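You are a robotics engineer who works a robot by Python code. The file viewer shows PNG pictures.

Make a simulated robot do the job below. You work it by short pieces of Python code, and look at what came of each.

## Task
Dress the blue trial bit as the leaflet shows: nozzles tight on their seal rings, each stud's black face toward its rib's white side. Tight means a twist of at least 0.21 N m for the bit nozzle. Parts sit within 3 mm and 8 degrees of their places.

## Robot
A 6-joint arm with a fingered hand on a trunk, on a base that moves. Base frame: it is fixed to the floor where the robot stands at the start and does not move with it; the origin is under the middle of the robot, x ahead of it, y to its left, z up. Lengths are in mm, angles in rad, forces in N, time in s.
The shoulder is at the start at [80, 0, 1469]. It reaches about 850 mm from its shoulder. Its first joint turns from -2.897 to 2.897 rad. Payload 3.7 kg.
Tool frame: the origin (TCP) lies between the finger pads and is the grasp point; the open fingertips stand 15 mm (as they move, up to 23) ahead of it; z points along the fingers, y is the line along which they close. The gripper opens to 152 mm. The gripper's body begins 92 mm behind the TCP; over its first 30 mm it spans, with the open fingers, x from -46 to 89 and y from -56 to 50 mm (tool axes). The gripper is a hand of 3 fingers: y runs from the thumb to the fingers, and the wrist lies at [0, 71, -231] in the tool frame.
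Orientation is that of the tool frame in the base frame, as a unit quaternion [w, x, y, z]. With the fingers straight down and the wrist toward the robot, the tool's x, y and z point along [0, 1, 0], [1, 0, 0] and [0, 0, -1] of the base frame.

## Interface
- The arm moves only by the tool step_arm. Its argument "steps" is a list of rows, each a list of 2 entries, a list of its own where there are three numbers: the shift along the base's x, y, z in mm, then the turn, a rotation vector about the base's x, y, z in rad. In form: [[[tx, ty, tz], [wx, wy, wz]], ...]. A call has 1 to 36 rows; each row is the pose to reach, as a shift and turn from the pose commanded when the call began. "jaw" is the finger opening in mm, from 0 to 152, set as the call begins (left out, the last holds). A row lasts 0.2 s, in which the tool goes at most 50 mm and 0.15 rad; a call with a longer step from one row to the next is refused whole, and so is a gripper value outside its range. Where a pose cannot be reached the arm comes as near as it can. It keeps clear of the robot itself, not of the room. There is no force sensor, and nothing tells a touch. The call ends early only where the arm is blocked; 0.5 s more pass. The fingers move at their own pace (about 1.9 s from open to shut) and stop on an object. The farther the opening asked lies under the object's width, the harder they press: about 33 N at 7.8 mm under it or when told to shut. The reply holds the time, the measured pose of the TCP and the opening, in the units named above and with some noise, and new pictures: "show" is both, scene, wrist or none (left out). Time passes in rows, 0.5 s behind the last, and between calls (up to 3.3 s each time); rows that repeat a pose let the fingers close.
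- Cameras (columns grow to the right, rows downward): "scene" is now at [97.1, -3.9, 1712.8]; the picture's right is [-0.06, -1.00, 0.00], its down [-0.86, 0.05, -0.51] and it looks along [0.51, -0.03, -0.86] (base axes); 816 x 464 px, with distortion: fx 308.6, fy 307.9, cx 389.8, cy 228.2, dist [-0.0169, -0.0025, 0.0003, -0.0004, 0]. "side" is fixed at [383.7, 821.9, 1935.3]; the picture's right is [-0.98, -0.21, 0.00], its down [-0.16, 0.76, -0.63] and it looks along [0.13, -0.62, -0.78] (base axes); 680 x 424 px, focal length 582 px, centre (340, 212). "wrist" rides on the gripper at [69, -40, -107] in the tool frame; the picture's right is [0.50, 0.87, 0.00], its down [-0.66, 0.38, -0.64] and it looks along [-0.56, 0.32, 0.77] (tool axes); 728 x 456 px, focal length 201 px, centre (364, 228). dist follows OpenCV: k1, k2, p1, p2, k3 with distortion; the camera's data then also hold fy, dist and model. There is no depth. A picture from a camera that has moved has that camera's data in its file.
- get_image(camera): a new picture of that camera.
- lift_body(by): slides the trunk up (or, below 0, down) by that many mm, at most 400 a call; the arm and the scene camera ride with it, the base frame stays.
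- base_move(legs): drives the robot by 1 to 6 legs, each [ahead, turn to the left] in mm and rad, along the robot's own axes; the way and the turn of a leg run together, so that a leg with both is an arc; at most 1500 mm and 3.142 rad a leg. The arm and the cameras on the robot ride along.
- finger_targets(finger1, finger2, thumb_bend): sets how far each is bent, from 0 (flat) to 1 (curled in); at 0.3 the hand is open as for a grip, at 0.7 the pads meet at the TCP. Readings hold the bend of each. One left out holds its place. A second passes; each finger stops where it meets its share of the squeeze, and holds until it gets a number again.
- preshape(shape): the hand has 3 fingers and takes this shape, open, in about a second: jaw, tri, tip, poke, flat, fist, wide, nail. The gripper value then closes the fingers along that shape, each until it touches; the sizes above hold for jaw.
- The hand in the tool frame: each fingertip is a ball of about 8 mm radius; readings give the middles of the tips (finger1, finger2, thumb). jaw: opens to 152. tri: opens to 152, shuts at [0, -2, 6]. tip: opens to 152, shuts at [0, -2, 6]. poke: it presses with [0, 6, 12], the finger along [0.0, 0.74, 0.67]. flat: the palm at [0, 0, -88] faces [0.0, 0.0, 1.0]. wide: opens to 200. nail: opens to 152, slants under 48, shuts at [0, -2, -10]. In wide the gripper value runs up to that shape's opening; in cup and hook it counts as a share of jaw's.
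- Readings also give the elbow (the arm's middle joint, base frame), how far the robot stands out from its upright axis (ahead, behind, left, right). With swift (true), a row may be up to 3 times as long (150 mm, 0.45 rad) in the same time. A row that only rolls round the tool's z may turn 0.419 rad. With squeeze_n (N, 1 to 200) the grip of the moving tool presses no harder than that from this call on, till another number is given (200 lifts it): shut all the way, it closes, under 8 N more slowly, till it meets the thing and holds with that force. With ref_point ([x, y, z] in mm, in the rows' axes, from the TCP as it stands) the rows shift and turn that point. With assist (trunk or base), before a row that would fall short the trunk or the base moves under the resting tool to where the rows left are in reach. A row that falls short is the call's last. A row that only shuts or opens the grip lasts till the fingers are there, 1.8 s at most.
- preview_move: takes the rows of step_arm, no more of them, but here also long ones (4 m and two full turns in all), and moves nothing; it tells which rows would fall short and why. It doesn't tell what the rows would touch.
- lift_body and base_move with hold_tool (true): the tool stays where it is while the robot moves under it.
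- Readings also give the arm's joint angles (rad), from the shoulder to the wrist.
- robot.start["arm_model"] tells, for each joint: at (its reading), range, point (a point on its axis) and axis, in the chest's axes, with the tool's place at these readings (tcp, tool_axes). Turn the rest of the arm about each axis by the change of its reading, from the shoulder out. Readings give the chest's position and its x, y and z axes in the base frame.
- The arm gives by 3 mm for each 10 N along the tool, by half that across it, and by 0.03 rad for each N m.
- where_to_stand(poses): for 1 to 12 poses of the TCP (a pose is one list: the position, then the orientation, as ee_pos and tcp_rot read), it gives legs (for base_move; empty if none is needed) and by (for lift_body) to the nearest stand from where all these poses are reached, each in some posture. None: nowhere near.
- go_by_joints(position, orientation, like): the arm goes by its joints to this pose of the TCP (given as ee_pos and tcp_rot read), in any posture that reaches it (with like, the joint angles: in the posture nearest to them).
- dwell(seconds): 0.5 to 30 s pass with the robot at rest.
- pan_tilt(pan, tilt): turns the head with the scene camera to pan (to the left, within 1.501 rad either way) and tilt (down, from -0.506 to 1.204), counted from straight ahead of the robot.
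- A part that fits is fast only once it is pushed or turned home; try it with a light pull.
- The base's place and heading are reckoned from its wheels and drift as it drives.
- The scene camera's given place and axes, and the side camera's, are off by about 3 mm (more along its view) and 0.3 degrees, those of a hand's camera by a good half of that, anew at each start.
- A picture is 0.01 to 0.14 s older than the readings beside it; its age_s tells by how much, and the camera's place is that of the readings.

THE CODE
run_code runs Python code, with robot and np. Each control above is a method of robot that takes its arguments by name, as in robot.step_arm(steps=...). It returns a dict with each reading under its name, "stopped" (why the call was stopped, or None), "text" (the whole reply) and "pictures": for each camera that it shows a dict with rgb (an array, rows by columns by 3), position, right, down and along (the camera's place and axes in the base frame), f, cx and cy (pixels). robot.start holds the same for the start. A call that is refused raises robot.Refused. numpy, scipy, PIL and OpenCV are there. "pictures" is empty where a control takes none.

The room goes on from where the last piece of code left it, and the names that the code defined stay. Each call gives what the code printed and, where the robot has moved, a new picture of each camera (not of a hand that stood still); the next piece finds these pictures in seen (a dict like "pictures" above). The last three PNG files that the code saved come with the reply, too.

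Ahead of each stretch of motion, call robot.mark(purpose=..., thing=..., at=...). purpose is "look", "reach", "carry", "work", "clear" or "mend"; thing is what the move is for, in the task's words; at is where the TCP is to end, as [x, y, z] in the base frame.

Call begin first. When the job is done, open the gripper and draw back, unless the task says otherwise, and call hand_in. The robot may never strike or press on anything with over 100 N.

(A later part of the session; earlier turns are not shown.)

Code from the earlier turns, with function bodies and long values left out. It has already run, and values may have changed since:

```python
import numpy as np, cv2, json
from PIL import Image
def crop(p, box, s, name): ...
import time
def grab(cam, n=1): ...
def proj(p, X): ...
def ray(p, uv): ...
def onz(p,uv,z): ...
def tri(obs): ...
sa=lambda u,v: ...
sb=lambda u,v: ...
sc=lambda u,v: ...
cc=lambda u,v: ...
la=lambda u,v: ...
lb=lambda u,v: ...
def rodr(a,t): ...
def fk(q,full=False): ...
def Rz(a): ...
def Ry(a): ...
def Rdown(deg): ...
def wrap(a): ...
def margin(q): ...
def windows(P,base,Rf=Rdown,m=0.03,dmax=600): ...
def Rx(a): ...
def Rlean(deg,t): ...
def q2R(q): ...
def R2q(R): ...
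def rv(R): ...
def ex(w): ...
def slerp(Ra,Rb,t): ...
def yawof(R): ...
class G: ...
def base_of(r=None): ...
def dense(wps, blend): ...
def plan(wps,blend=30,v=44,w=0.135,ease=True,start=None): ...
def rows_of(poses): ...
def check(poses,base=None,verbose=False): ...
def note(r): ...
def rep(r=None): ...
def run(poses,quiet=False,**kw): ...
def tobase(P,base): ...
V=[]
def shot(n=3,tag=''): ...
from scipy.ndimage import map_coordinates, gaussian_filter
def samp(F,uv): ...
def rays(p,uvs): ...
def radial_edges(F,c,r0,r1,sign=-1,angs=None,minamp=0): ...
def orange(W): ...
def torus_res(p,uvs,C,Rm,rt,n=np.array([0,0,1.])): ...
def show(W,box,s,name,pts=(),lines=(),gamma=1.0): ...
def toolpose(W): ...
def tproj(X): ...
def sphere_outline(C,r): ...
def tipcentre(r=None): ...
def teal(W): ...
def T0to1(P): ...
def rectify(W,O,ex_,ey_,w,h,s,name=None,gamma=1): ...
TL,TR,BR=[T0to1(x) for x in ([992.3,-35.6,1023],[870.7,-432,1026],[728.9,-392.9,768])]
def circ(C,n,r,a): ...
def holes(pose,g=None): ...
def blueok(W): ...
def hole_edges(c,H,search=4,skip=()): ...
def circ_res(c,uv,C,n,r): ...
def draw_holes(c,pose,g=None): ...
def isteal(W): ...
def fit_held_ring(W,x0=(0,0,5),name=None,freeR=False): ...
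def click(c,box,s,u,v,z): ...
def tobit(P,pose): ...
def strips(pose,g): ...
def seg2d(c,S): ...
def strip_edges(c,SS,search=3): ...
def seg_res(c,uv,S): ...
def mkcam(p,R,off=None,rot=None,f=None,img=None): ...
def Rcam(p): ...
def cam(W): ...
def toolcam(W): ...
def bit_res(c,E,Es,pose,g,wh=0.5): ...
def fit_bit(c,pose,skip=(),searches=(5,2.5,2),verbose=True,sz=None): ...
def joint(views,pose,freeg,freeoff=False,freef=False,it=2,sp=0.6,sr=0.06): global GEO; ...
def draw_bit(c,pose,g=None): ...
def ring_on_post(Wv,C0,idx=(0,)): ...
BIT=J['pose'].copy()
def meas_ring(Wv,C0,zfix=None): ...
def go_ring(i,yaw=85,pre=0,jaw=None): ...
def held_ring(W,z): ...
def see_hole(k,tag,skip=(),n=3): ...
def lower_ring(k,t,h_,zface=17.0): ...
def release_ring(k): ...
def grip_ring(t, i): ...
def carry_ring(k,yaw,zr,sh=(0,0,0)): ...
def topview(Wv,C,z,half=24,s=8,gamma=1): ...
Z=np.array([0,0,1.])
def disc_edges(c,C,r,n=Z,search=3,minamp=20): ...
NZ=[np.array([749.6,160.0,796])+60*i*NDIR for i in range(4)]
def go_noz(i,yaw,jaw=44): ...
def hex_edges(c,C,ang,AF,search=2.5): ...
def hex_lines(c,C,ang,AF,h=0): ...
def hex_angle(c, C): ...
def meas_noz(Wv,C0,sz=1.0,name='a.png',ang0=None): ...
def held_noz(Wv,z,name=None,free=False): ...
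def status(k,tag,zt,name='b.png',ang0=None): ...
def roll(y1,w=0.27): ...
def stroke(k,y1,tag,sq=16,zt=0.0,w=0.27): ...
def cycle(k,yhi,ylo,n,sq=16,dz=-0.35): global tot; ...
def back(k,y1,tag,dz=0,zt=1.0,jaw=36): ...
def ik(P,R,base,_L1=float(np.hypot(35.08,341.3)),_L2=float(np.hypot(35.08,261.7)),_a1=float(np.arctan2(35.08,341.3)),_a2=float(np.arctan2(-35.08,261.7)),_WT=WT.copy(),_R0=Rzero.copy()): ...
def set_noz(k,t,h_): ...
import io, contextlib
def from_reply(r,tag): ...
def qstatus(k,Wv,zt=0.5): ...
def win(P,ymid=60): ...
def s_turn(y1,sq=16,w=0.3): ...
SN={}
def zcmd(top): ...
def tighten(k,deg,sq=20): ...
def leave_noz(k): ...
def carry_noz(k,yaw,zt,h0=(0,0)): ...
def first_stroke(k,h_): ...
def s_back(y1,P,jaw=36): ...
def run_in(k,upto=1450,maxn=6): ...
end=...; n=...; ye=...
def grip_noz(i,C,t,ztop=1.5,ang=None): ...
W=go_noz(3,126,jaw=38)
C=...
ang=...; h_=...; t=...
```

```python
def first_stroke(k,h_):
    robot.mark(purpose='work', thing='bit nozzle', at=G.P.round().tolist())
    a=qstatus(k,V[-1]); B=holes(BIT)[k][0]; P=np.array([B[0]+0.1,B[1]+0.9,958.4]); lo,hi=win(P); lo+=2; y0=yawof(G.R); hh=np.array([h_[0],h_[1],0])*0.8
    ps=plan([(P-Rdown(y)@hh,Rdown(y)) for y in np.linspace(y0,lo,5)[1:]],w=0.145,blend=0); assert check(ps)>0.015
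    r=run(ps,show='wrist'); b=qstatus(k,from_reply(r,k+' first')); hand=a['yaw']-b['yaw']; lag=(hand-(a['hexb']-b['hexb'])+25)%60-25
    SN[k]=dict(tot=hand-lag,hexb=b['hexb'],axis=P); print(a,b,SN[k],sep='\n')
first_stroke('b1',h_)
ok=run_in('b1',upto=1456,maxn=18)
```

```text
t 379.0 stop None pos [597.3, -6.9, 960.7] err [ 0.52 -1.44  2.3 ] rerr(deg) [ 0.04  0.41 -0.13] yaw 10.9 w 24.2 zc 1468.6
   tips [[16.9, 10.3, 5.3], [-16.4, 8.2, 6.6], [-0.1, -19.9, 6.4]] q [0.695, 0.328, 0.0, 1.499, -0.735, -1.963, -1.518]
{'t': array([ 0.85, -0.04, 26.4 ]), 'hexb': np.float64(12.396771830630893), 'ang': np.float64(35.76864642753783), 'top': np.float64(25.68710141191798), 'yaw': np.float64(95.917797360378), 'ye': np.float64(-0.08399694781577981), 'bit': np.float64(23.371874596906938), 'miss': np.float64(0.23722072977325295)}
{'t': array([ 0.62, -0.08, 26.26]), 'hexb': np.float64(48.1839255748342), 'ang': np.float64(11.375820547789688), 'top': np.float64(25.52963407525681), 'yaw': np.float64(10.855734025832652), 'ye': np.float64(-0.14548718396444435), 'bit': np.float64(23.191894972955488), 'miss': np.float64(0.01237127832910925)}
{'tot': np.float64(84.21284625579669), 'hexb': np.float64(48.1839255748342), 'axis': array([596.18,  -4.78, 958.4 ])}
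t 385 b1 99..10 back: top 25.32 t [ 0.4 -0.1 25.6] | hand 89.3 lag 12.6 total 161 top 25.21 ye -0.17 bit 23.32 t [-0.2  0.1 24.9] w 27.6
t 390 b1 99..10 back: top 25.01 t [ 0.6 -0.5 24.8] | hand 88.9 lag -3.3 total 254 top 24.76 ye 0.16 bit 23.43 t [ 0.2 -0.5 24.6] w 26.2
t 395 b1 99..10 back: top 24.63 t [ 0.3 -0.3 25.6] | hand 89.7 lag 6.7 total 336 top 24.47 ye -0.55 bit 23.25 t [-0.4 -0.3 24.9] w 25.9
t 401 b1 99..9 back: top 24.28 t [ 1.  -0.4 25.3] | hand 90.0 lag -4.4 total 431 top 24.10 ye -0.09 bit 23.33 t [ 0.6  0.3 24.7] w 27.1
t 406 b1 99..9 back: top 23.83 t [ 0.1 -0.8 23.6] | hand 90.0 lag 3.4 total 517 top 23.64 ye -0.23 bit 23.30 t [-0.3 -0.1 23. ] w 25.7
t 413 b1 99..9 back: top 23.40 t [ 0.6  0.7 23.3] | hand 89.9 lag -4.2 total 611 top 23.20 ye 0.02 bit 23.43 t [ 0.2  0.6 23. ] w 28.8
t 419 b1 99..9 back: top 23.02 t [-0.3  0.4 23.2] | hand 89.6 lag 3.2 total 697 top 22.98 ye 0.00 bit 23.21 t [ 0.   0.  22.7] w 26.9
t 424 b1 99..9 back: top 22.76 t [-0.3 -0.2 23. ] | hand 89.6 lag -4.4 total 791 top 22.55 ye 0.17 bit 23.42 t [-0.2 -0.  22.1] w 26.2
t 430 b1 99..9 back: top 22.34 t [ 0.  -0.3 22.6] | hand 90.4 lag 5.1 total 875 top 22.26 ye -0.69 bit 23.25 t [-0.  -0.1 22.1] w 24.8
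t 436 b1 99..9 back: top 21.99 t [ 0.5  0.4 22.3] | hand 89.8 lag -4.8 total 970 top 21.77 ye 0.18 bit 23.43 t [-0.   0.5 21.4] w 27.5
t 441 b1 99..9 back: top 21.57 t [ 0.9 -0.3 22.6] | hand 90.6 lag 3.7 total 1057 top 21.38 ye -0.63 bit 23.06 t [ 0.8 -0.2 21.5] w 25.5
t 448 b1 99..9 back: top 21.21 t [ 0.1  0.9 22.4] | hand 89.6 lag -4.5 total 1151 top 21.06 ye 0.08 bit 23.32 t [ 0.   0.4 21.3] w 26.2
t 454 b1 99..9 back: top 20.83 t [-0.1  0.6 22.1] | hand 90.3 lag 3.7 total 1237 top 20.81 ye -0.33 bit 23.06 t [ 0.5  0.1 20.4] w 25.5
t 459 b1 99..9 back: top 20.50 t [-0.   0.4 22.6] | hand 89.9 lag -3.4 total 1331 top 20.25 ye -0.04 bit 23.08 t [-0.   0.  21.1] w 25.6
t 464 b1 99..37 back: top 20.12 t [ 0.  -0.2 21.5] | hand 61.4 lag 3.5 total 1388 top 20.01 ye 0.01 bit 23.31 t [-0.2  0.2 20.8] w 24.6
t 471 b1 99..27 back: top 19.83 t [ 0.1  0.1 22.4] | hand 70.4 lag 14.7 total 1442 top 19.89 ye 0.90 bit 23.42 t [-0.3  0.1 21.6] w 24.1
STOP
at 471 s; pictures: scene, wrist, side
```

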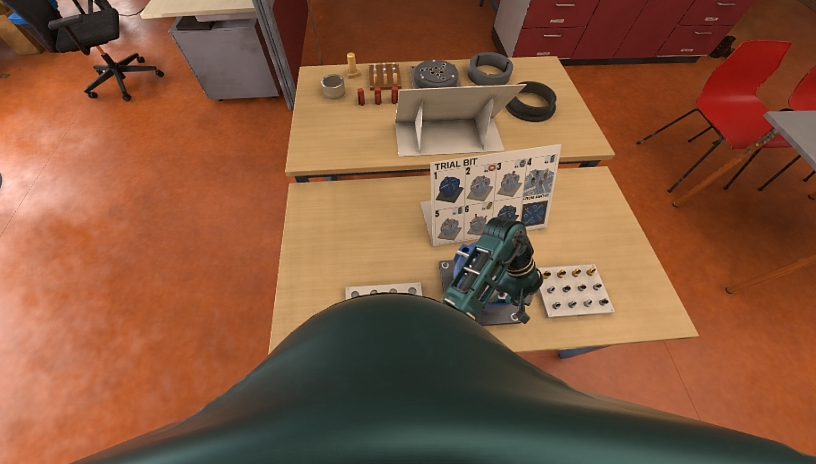

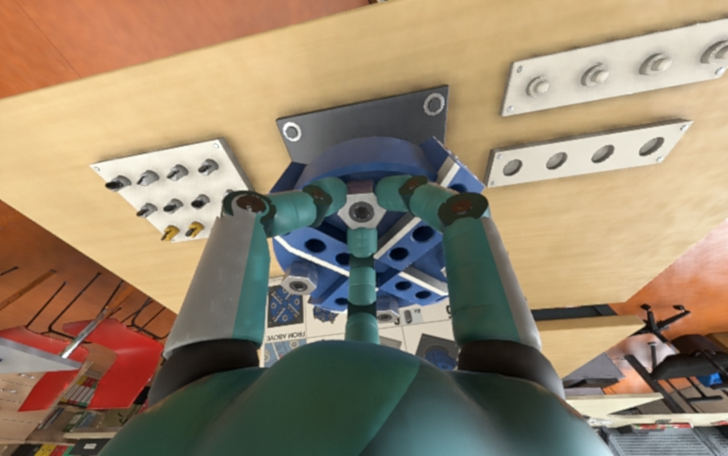

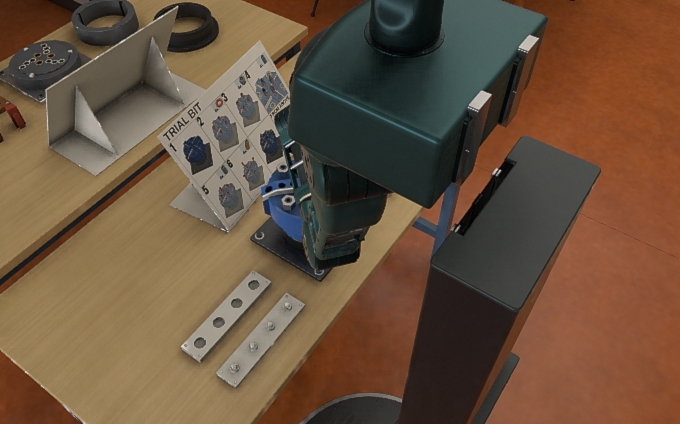

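```python
ye,end=tighten('b1',15)
if ye>0.75: leave_noz('b1')
cand=[(i,Wv['tag'],round(yawof(Wv['cmd'][1]))) for i,Wv in enumerate(V) if Wv['tag'].startswith('b2')]
print(cand)
W=shot(4,'after nozzles')
Wb=[Wv for Wv in V if Wv['tag']=='b2 stroke'][-1]
show(Wb,(20,0,290,175),5,'a.png');
```

```text
b1 to yaw 13: hand 14.8 lag 3.8 total 1453 top 19.75 wind-up 1.07 / 0.94 bit 23.42 rel 8.6 w 23.9
released: hex on bit 59.6 (held 58.9) top 19.68 ye -0.16 bit 23.36
[(109, 'b2 first', -10), (110, 'b2 back', 101), (111, 'b2 stroke', -13), (112, 'b2 back', 101), (113, 'b2 stroke', -15), (114, 'b2 back', 101), (115, 'b2 stroke', -15), (116, 'b2 back', 101), (117, 'b2 stroke', -15), (118, 'b2 back', 101), (119, 'b2 stroke', -14), (120, 'b2 back', 101), (121, 'b2 stroke', -14), (122, 'b2 back', 101), (123, 'b2 stroke', -14), (124, 'b2 back', 101), (125, 'b2 stroke', -12), (126, 'b2 back', 101), (127, 'b2 stroke', -15), (128, 'b2 back', 101), (129, 'b2 stroke', -13), (130, 'b2 back', 101), (131, 'b2 stroke', 0), (132, 'b2 back', 101), (133, 'b2 stroke', 44), (134, 'b2 tighten', 18), (135, 'b2 tighten', 6), (136, 'b2 released', 6)]
at 474 s; pictures: scene, wrist, side, a.png
```

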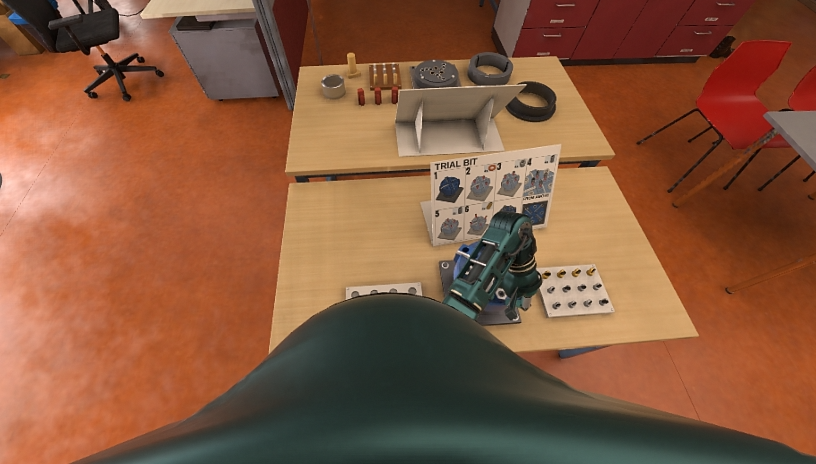

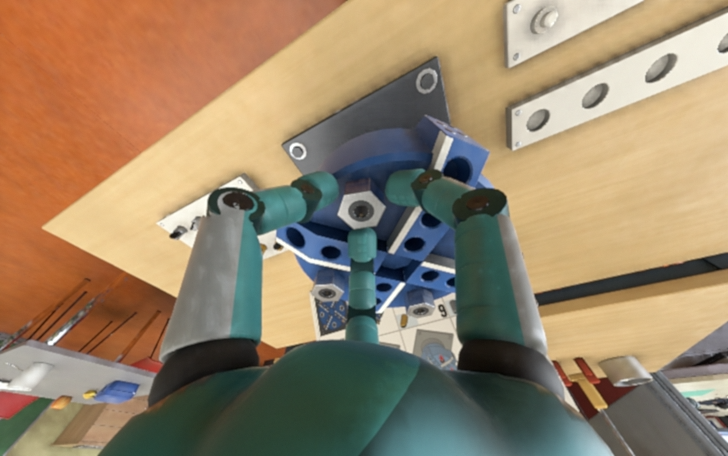

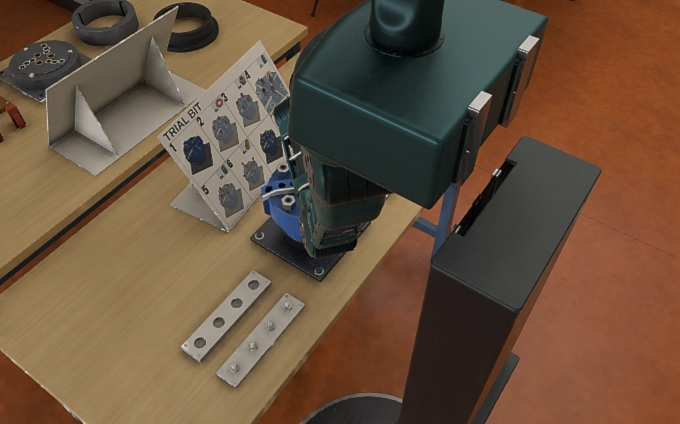

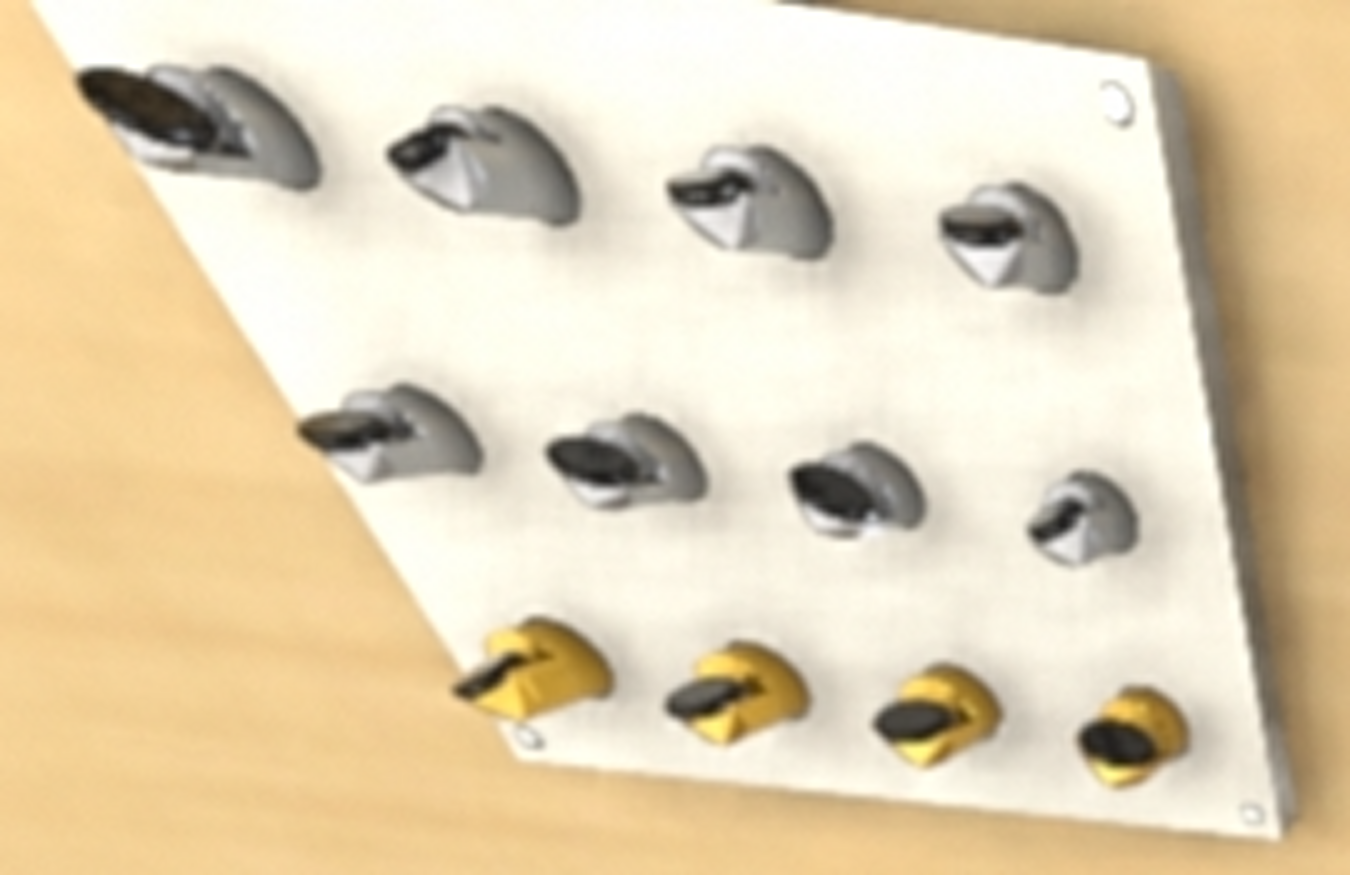

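```python
print([(i,Wv['tag'],round(yawof(Wv['cmd'][1]))) for i,Wv in enumerate(V) if Wv['tag'].startswith('b3') or 'b3' in Wv['tag']])
TLn,TRn,BRn=TL+[-1.3,0,3],TR+[-1.3,0,3],BR+[-1.3,0,3]
e1=(TRn-TLn)/np.linalg.norm(TRn-TLn); e2=(BRn-TRn)/np.linalg.norm(BRn-TRn)
idx=[i for i,Wv in enumerate(V) if Wv['tag']=='b3 back']
def avgview(ids):
    c=cam(V[ids[0]]); return c
rectify(cam(V[idx[-1]]),TLn+e1*90+e2*140,e1,e2,330,170,4.2,'a.png')
rectify(cam(V[28]),TLn+e1*90+e2*140,e1,e2,330,170,4.2,'b.png')
i2=[i for i,Wv in enumerate(V) if Wv['tag']=='b3 stroke'][0]
rectify(cam(V[i2]),TLn+e1*0+e2*140,e1,e2,330,170,4.2,'c.png');
```

```text
[(26, 'ring over b3', 95), (27, 'ring at b3', 95), (28, 'released b3', 95), (74, 'nozzle over b3', 109), (75, 'nozzle in b3', 109), (76, 'b3 first', 3), (77, 'b3 back', 113), (78, 'b3 stroke', 2), (79, 'b3 back', 113), (80, 'b3 stroke', -1), (81, 'b3 back', 113), (82, 'b3 stroke', 0), (83, 'b3 back', 113), (84, 'b3 stroke', 2), (85, 'b3 back', 113), (86, 'b3 stroke', 2), (87, 'b3 back', 113), (88, 'b3 stroke', 1), (89, 'b3 back', 113), (90, 'b3 stroke', 3), (91, 'b3 back', 113), (92, 'b3 stroke', 3), (93, 'b3 back', 113), (94, 'b3 stroke', 2), (95, 'b3 back', 113), (96, 'b3 stroke', 2), (97, 'b3 back', 113), (98, 'b3 stroke', 3), (99, 'b3 back', 113), (100, 'b3 stroke', 80), (101, 'b3 tighten', 25), (102, 'b3 tighten', 13), (103, 'b3 released', 13)]
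at 474 s; pictures: a.png, b.png, c.png
```

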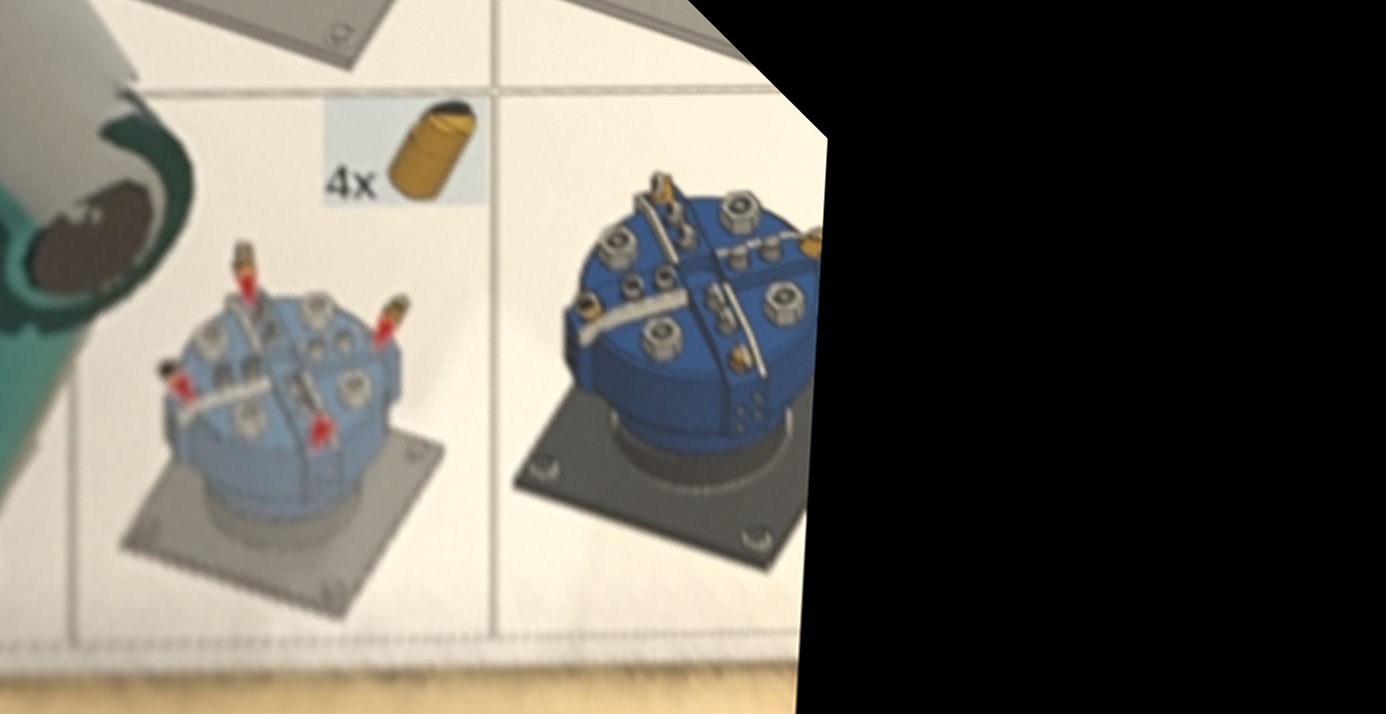

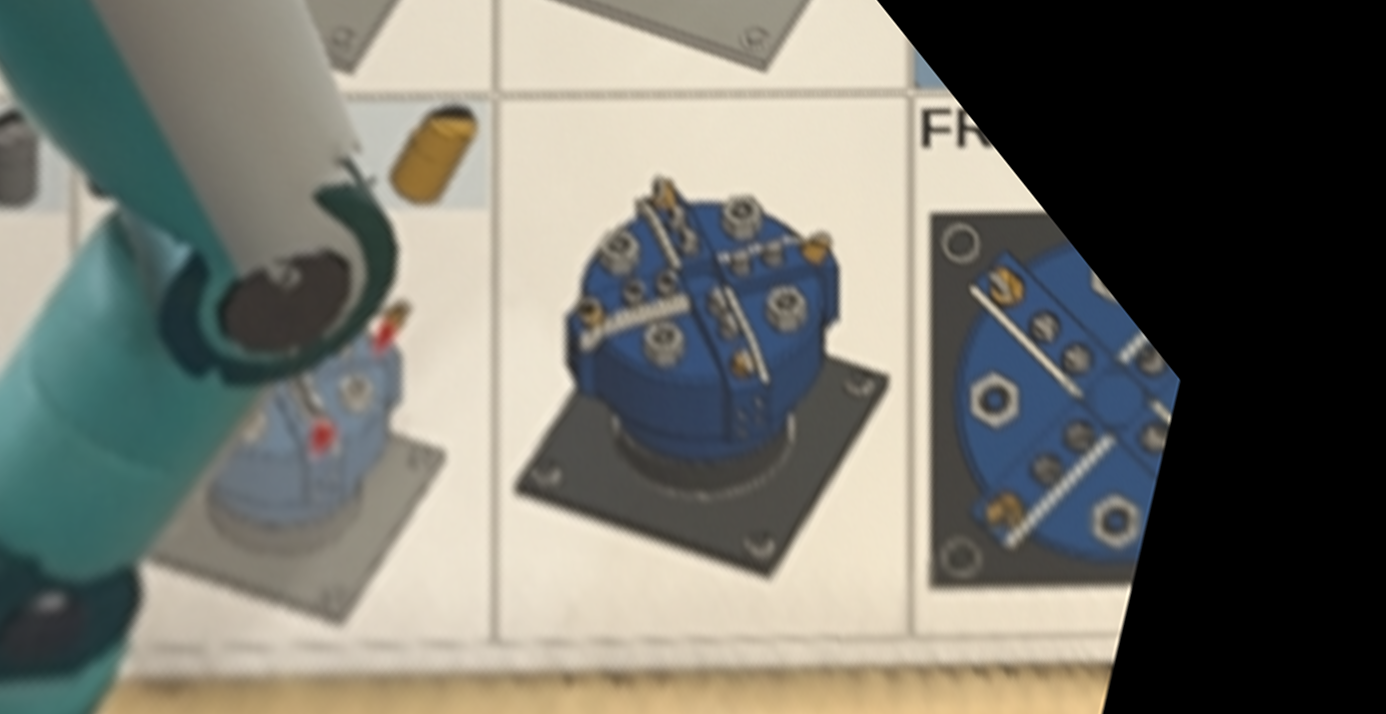

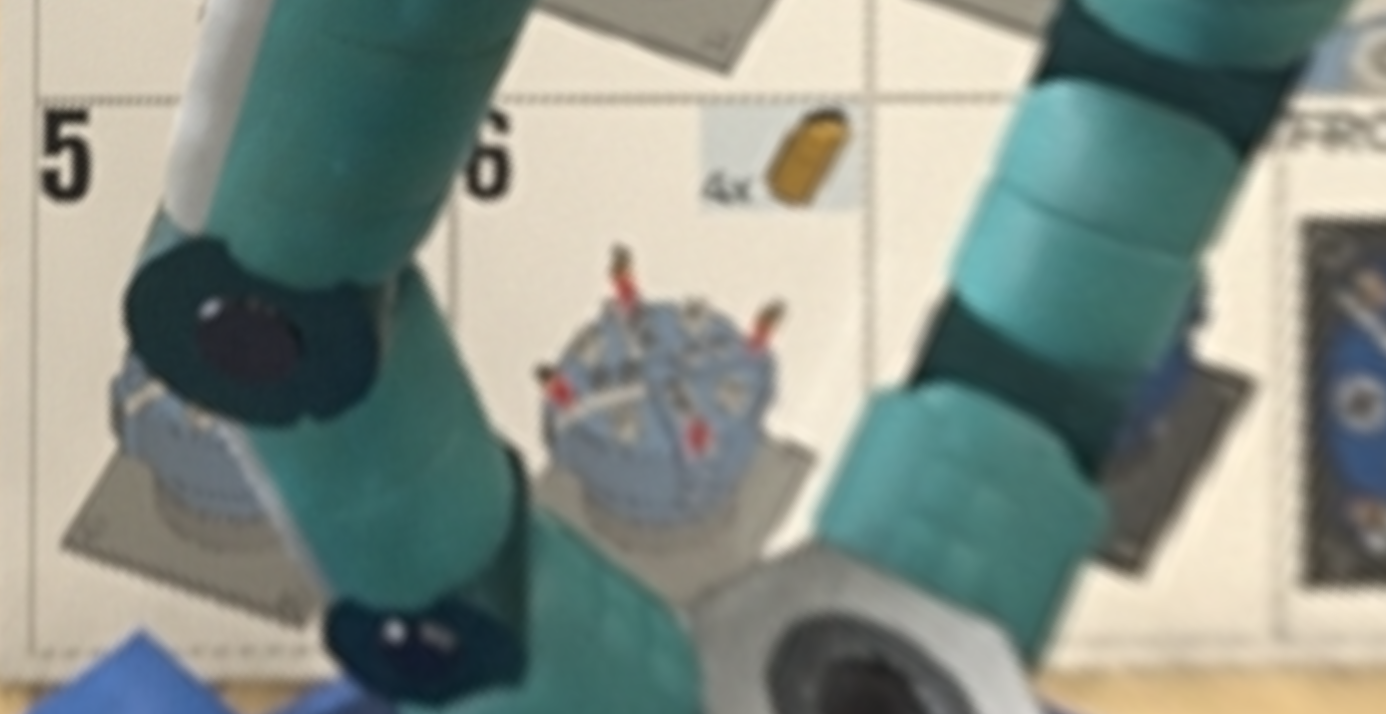

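```python
def fixcam(Wv):
    with contextlib.redirect_stdout(io.StringIO()):
        c=cam(Wv); po,E,Es=fit_bit(c,BIT,skip=('b0','b1','b2','b3'),searches=(4,2))
    Rr=Rz(BIT[3]-po[3]); c=dict(c); c['position']=BIT[:3]+Rr@(c['position']-po[:3]); c['M']=c['M']@Rr.T; c['right'],c['down'],c['along']=c['M']; return c
ids=[133,20,111,6,7,134,[i for i,Wv in enumerate(V) if Wv['tag']=='b1 stroke'][-1],101]
CS={i:fixcam(V[i]) for i in ids}
for i in ids: print(i,CS[i]['position'])
c=CS[133]; b=(20,0)
cl=lambda u,v:(20+u/5,v/5)
for nm,u,v in [('rivet near',1116,103),('rivet far',1251,813),('rivet far2',529,737),('corner',1147,60),('corner',1280,838),('corner',520,757)]:
    print(nm,[onz(c,cl(u,v),z).round(1) for z in (780,785)])
t=[]
for i in ids:
    t.append(rectify(CS[i],[400,-150,783],[1,0,0],[0,-1,0],240,290,1.5))
Image.fromarray(np.vstack([np.hstack(t[:4]),np.hstack(t[4:])])).save('a.png')
```

```text
133 [ 564.32  -77.32 1061.44]
20 [ 578.88  -51.39 1070.55]
111 [ 616.22  -25.53 1064.74]
6 [ 522.84  -23.45 1105.59]
7 [ 523.19  -22.8  1072.4 ]
134 [ 581.2   -47.79 1061.84]
174 [ 532.15   35.52 1061.45]
101 [ 668.57  -14.21 1060.2 ]
rivet near [array([ 503. , -184.1,  780. ]), array([ 504.1, -182.2,  785. ])]
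rivet far [array([ 636.4, -236.8,  780. ]), array([ 635.1, -234. ,  785. ])]
rivet far2 [array([ 565.8, -416. ,  780. ]), array([ 565.8, -410. ,  785. ])]
corner [array([ 499.6, -174.7,  780. ]), array([ 500.8, -173. ,  785. ])]
corner [array([ 645.2, -232.8,  780. ]), array([ 643.8, -230. ,  785. ])]
corner [array([ 569.3, -423.8,  780. ]), array([ 569.2, -417.6,  785. ])]
at 474 s; pictures: a.png
```

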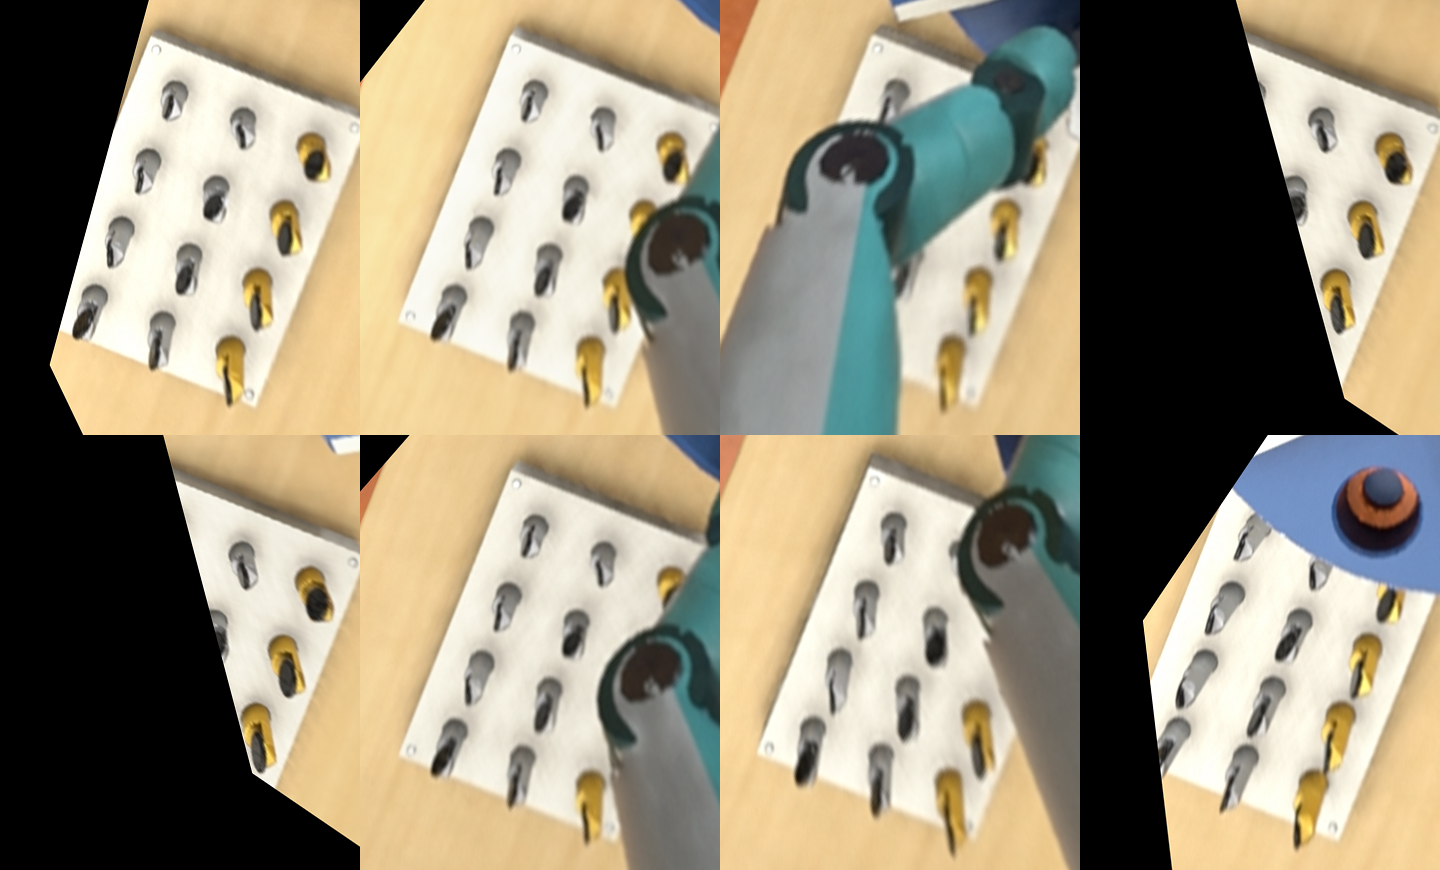

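```python
TH2=np.radians(-21.7); U3=np.array([np.cos(TH2),np.sin(TH2),0]); V3=np.array([-np.sin(TH2),np.cos(TH2),0])
TRAY=np.array([516.5,-211.5,783.0])
def studpos(r_,j,T=None): return (TRAY if T is None else T)+49*r_*U3-50*j*V3
def cyl_hit(o,d,C,n,r,h0,h1):
    # first hit of rays with a finite cylinder; returns t (inf: miss) and face id (0 side, 1 top, 2 bottom)
    w=o-C; dn=d@n; wn=w@n; dp=d-dn[:,None]*n; wp=w-wn*n
    a=(dp*dp).sum(1); b=dp@wp; cq=wp@wp-r*r; D=b*b-a*cq; ok=D>0; sq=np.sqrt(np.where(ok,D,0))
    t0=(-b-sq)/np.maximum(a,1e-12); t1=(-b+sq)/np.maximum(a,1e-12)
    ta=(h0-wn)/dn; tb=(h1-wn)/dn; s0=np.minimum(ta,tb); s1=np.maximum(ta,tb)
    tin=np.maximum(t0,s0); tout=np.minimum(t1,s1); hit=ok&(tin<tout)
    return np.where(hit,tin,np.inf),np.where(t0>s0,0,np.where(dn<0,1,2)),np.where(hit,tout,-np.inf)
def patch(c,C,half=16,step=0.5):
    u=proj(c,C)[0]; sc_=c['f']/((C-c['position'])@c['along'])*1.25; m=int(half*sc_)+2
    x0,x1=int(max(0,u[0]-m)),int(min(728,u[0]+m)); y0,y1=int(max(0,u[1]-m)),int(min(456,u[1]+m))
    if x1-x0<8 or y1-y0<8: return None
    xs,ys=np.meshgrid(np.arange(x0+step/2,x1,step),np.arange(y0+step/2,y1,step))
    return dict(box=(x0,y0,x1,y1),d=rays(c,np.stack([xs.ravel(),ys.ravel()],1)),shape=xs.shape,o=c['position'],img=c['f32'][y0:y1,x0:x1],k=int(round(1/step)))
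def lookat(c,C,half=18,s=10,up=Z):
    d=C-c['position']; d/=np.linalg.norm(d); e1=np.cross(d,up); e1/=np.linalg.norm(e1); e2=np.cross(d,e1)
    return rectify(c,C-half*e1-half*e2,e1,e2,2*half,2*half,s,gamma=0.75)
rows=[]
for (r_,j) in [(0,0),(0,3),(1,1),(2,0),(2,1)]:
    rows.append(np.hstack([lookat(CS[i],studpos(r_,j)+[0,0,13],s=7) for i in (133,20,174,7,101)]))
Image.fromarray(np.vstack(rows)).save('a.png')
```

```text
at 474 s; pictures: a.png
```

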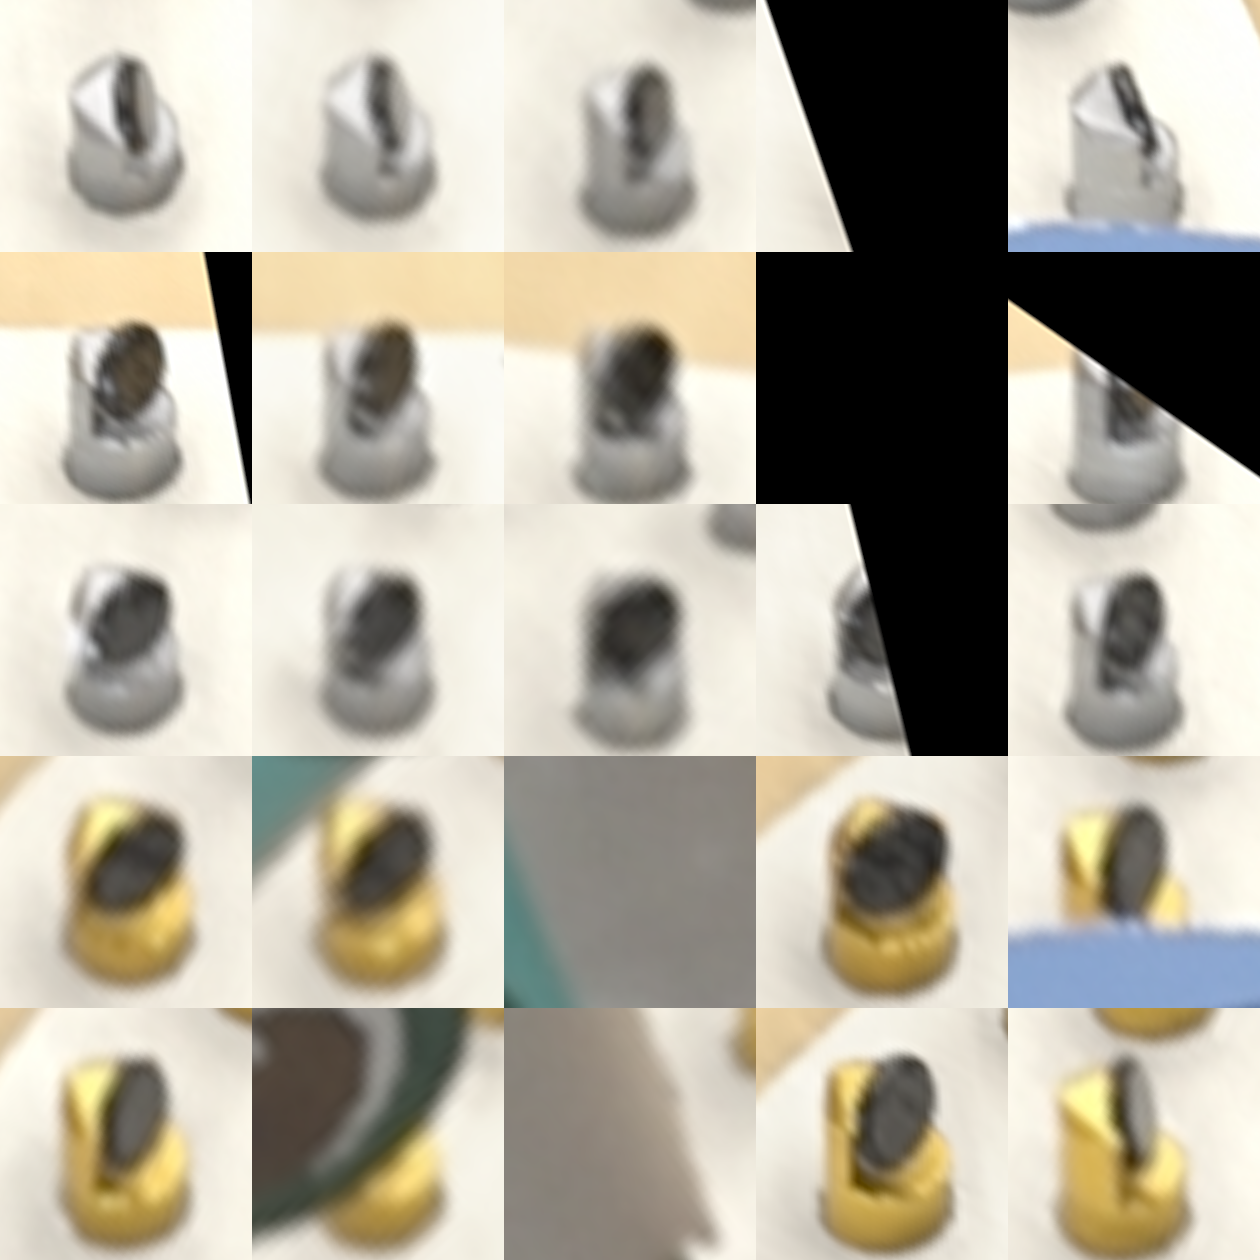

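```python
# stud params: Rs,h1,h2,rd,hd,xd,td,rake
def stud_render(P,C,A,N,sp,zmin=0):
    Rs,h1,h2,rd,hd,xd,td,rk=sp[:8]; o,d=P['o'],P['d']
    t1,f1,_=cyl_hit(o,d,C,A,Rs,zmin,h1)
    n=np.cos(rk)*N+np.sin(rk)*A; D=C+hd*A+xd*N
    t2,f2,t2o=cyl_hit(o,d,C,A,Rs,h1,h2)
    dn=d@n; tp=((D-td*n-o)@n)/dn; front=(o-(D-td*n))@n>0
    if front: t2=np.where(dn<0,np.maximum(t2,tp),np.inf); t2=np.where(t2<t2o,t2,np.inf)
    else: t2=np.where((dn<0)|(t2<tp),t2,np.inf)
    t3,f3,_=cyl_hit(o,d,D,n,rd,-td,0)
    tb=np.minimum(t1,t2); dark=(t3<tb+0.3)&np.isfinite(t3); body=np.isfinite(tb)&~dark
    k=P['k']; H,Wd=P['shape']; f=lambda m:gaussian_filter(m.reshape(H//k,k,Wd//k,k).mean((1,3)),0.7)
    return f(dark.astype(float)),f(body.astype(float))
def nvec(y): return np.array([np.cos(np.radians(y)),np.sin(np.radians(y)),0])
def maps_gold(P):
    f=P['img']; pg=np.clip((f[...,0]-f[...,2]-20)/60,0,1); pd=np.clip((190-f.max(2))/100,0,1)*(1-pg); return pd,pg
GP=[]
for (r_,j,vs) in [(2,0,(133,7,6)),(2,1,(133,7,6,101,111)),(2,2,(7,6,111,101))]:
    for i in vs:
        P=patch(CS[i],studpos(r_,j)+[0,0,12],half=14,step=1/3)
        if P: P['j']=j; P['i']=i; P['m']=maps_gold(P); GP.append(P)
def gres(x):
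    out=[]
    for n,P in enumerate(GP):
        j=P['j']; C=np.array([x[8+3*j],x[9+3*j],x[17]]); d,b=stud_render(P,C,Z,nvec(x[10+3*j]),x[:8])
        out+= [(d-P['m'][0]).ravel(),(b-P['m'][1]).ravel()]
    return np.concatenate(out)
x0=np.r_[8.7,10,22,8,18,1.5,2,np.radians(15),studpos(2,0)[:2],145,studpos(2,1)[:2],160,studpos(2,2)[:2],165,783]
stp=np.r_[.3,.5,.5,.3,.4,.3,.3,.04,.3,.3,3,.3,.3,3,.3,.3,3,.4]
def gn(fun,x,stp,it=8,prior=None,loss=0.4):
    x=np.array(x,float); lam=0.05
    for _ in range(it):
        r=fun(x); w=1/np.sqrt(1+(r/loss)**2); Jm=np.array([(fun(x+np.eye(len(x))[i]*stp[i])-fun(x-np.eye(len(x))[i]*stp[i]))/2 for i in range(len(x))]).T*w[:,None]
        dx=np.linalg.solve(Jm.T@Jm+lam*np.eye(len(x)),-Jm.T@(r*w)); x+=np.clip(dx,-5,5)*stp
        if abs(dx).max()<0.05: break
    r=fun(x); return x,np.sqrt(np.mean(r**2))
t0=time.time(); xg,e=gn(gres,x0,stp,12); print(xg,np.degrees(xg[7]),e,time.time()-t0)
def tile(P,d,b,s=7):
    a=cv2.resize(P['img'],None,fx=s,fy=s,interpolation=cv2.INTER_CUBIC); a=(255*np.clip(a/255,0,1)**0.75).astype(np.uint8).copy()
    for m,col in ((d+b,(0,255,0)),(d,(255,0,0))):
        mm=(cv2.resize(m,None,fx=s,fy=s,interpolation=cv2.INTER_CUBIC)>0.5).astype(np.uint8); cs,_=cv2.findContours(mm,cv2.RETR_LIST,cv2.CHAIN_APPROX_NONE); cv2.drawContours(a,cs,-1,col,1)
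    return a
def sheet(ts,n,name,sz=300):
    ts=[cv2.resize(t,(sz,sz),interpolation=cv2.INTER_AREA) if max(t.shape[:2])>sz else np.pad(t,((0,sz-t.shape[0]),(0,sz-t.shape[1]),(0,0))) for t in ts]
    while len(ts)%n: ts.append(np.zeros((sz,sz,3),np.uint8))
    Image.fromarray(np.vstack([np.hstack(ts[i:i+n]) for i in range(0,len(ts),n)])).save(name)
sheet([tile(P,*stud_render(P,np.array([xg[8+3*P['j']],xg[9+3*P['j']],xg[17]]),Z,nvec(xg[10+3*P['j']]),xg[:8])) for P in GP],4,'a.png')
```

```text
[   9.62    9.91   21.33    8.83   19.89    2.17    1.49    0.14  607.88 -252.3   144.09  589.5  -299.    161.    571.   -345.8   166.82  776.55] 7.831824124708673 0.17097500048130412 29.94608163833618
at 474 s; pictures: a.png
```

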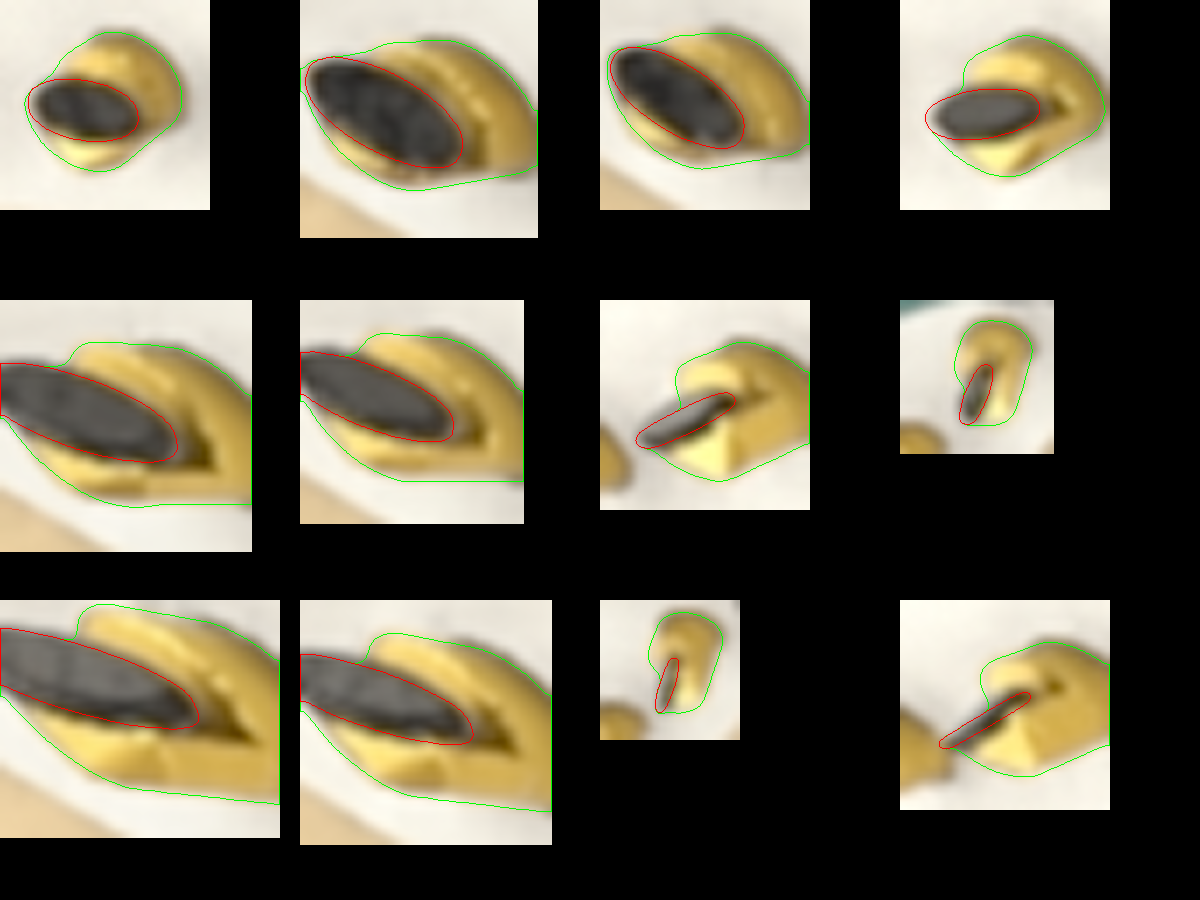

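```python
SPG=xg[:8].copy(); SPS=SPG.copy(); SPS[:7]*=0.84; SPS[1]=9.5; SPS[2]=19.0; SPS[4]=17.5
TRAY=np.array([xg[8],xg[9],xg[17]])-98*U3; print(TRAY)
def maps_grey(P):
    f=P['img']; pd=np.clip((135-f.mean(2))/55,0,1); return pd,None
def patch(c,C,half=16,step=0.5,A=Z):
    e1=np.cross(A,[0,1,0.01]); e1/=np.linalg.norm(e1); e2=np.cross(A,e1); a=np.linspace(0,2*np.pi,12)[:,None]
    pts=np.vstack([C+h*A+half*(np.cos(a)*e1+np.sin(a)*e2) for h in(-12,17)]); u=proj(c,pts)
    x0,y0=np.maximum(np.floor(u.min(0)),0).astype(int); x1,y1=np.minimum(np.ceil(u.max(0)),[728,456]).astype(int)
    if x1-x0<8 or y1-y0<8: return None
    xs,ys=np.meshgrid(np.arange(x0+step/2,x1,step),np.arange(y0+step/2,y1,step))
    return dict(box=(x0,y0,x1,y1),d=rays(c,np.stack([xs.ravel(),ys.ravel()],1)),shape=xs.shape,o=c['position'],img=c['f32'][y0:y1,x0:x1],k=int(round(1/step)))
YAW0={(2,0):144,(2,1):161,(2,2):167}; ts=[]
for r_,j,vs in [(0,0,(133,20,174)),(0,1,(133,20,174,101)),(0,2,(133,20,174,101)),(0,3,(133,20,174)),(1,0,(133,20,7)),(1,1,(133,20,174,101)),(1,2,(133,20,174,101)),(1,3,(133,20,174,101)),(2,3,(133,20,174,101))]:
    Ps=[patch(CS[i],studpos(r_,j)+[0,0,12],half=11) for i in vs]; sp=SPG if r_==2 else SPS
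    ms=[(maps_gold if r_==2 else maps_grey)(P)[0] for P in Ps]
    fun=lambda x:np.concatenate([(stud_render(P,np.array([x[0],x[1],TRAY[2]]),Z,nvec(x[2]),sp)[0]-m).ravel() for P,m in zip(Ps,ms)]+[(x[:2]-studpos(r_,j)[:2])*0.5])
    best=min([gn(fun,np.r_[studpos(r_,j)[:2],y],np.array([.3,.3,3]),6) for y in(140,165,190)],key=lambda a:a[1]); x=best[0]
    YAW0[(r_,j)]=x[2]; print(r_,j,x,studpos(r_,j),best[1]); ts.append(tile(Ps[0],*stud_render(Ps[0],np.array([x[0],x[1],TRAY[2]]),Z,nvec(x[2]),sp),s=6))
sheet(ts,5,'a.png',260)
```

```text
[ 516.83 -216.07  776.55]
0 0 [ 515.62 -214.94  159.31] [ 516.83 -216.07  776.55] 0.16537084865198384
0 1 [ 497.03 -261.39  175.59] [ 498.34 -262.52  776.55] 0.19774118419453704
0 2 [ 478.43 -307.89  186.51] [ 479.86 -308.98  776.55] 0.21124630823135915
0 3 [ 460.6  -353.92  122.03] [ 461.37 -355.44  776.55] 0.16363186096399143
1 0 [ 561.95 -233.86  182.38] [ 562.36 -234.18  776.55] 0.1839999293786198
1 1 [ 543.74 -279.19  123.23] [ 543.87 -280.64  776.55] 0.1855389690842112
1 2 [ 525.38 -325.69  136.61] [ 525.38 -327.1   776.55] 0.1842821975043473
1 3 [ 506.85 -372.07  155.08] [ 506.9  -373.55  776.55] 0.17537262359043215
2 3 [ 553.21 -391.19  186.29] [ 552.42 -391.67  776.55] 0.09162892289667114
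at 474 s; pictures: a.png
```

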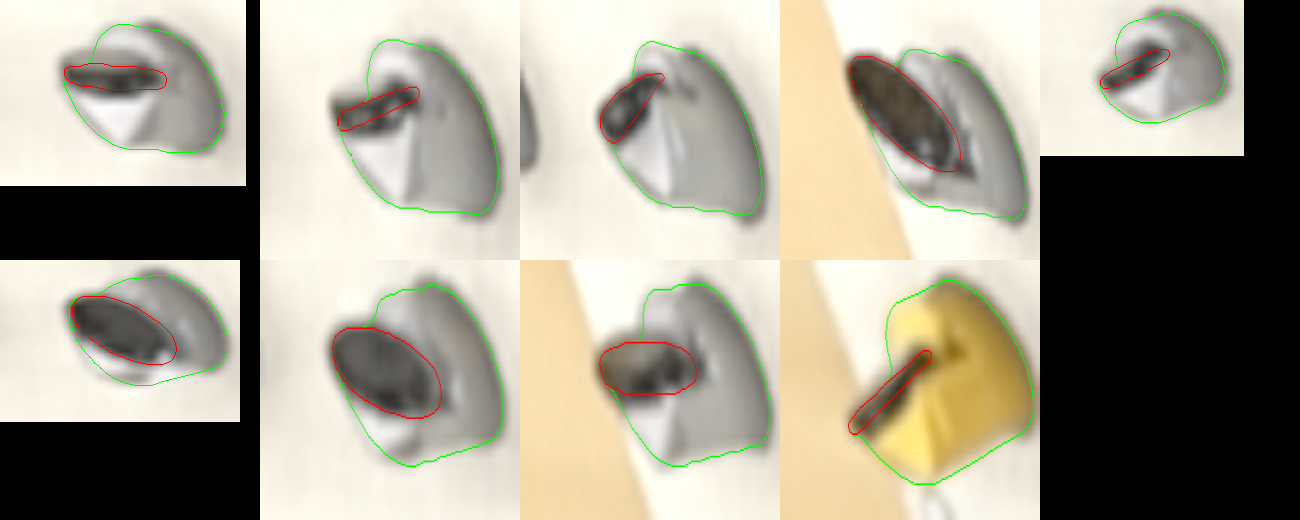

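```python
H_=holes(BIT); a=np.radians(np.arange(0,361,6))
def pocket_tile(i,k,depths,r_in,s=8):
    c=fixcam(V[i]); C,n,r_=H_[k]; u=proj(c,C)[0].astype(int); m=38
    box=(max(0,u[0]-m),max(0,u[1]-m),min(728,u[0]+m),min(456,u[1]+m))
    L=[proj(c,circ(C-n*d_,n,r_in,a)) for d_ in depths]
    return np.hstack([show(c,box,s,None,gamma=0.5),show(c,box,s,None,lines=L,gamma=0.5)])
i1=[i for i,Wv in enumerate(V) if Wv['tag']=='stroke 17'][0]; i2=[i for i,Wv in enumerate(V) if Wv['tag']=='back 16'][0]
Image.fromarray(pocket_tile(133,'g2',(1.3,12,16,20),9.6)).save('a.png')
Image.fromarray(pocket_tile(i2,'i2',(1.3,10,13,16),8.0)).save('b.png')
Image.fromarray(pocket_tile(100,'m3',(1.3,10,13,16),8.0)).save('c.png')
```

```text
at 474 s; pictures: a.png, b.png, c.png
```

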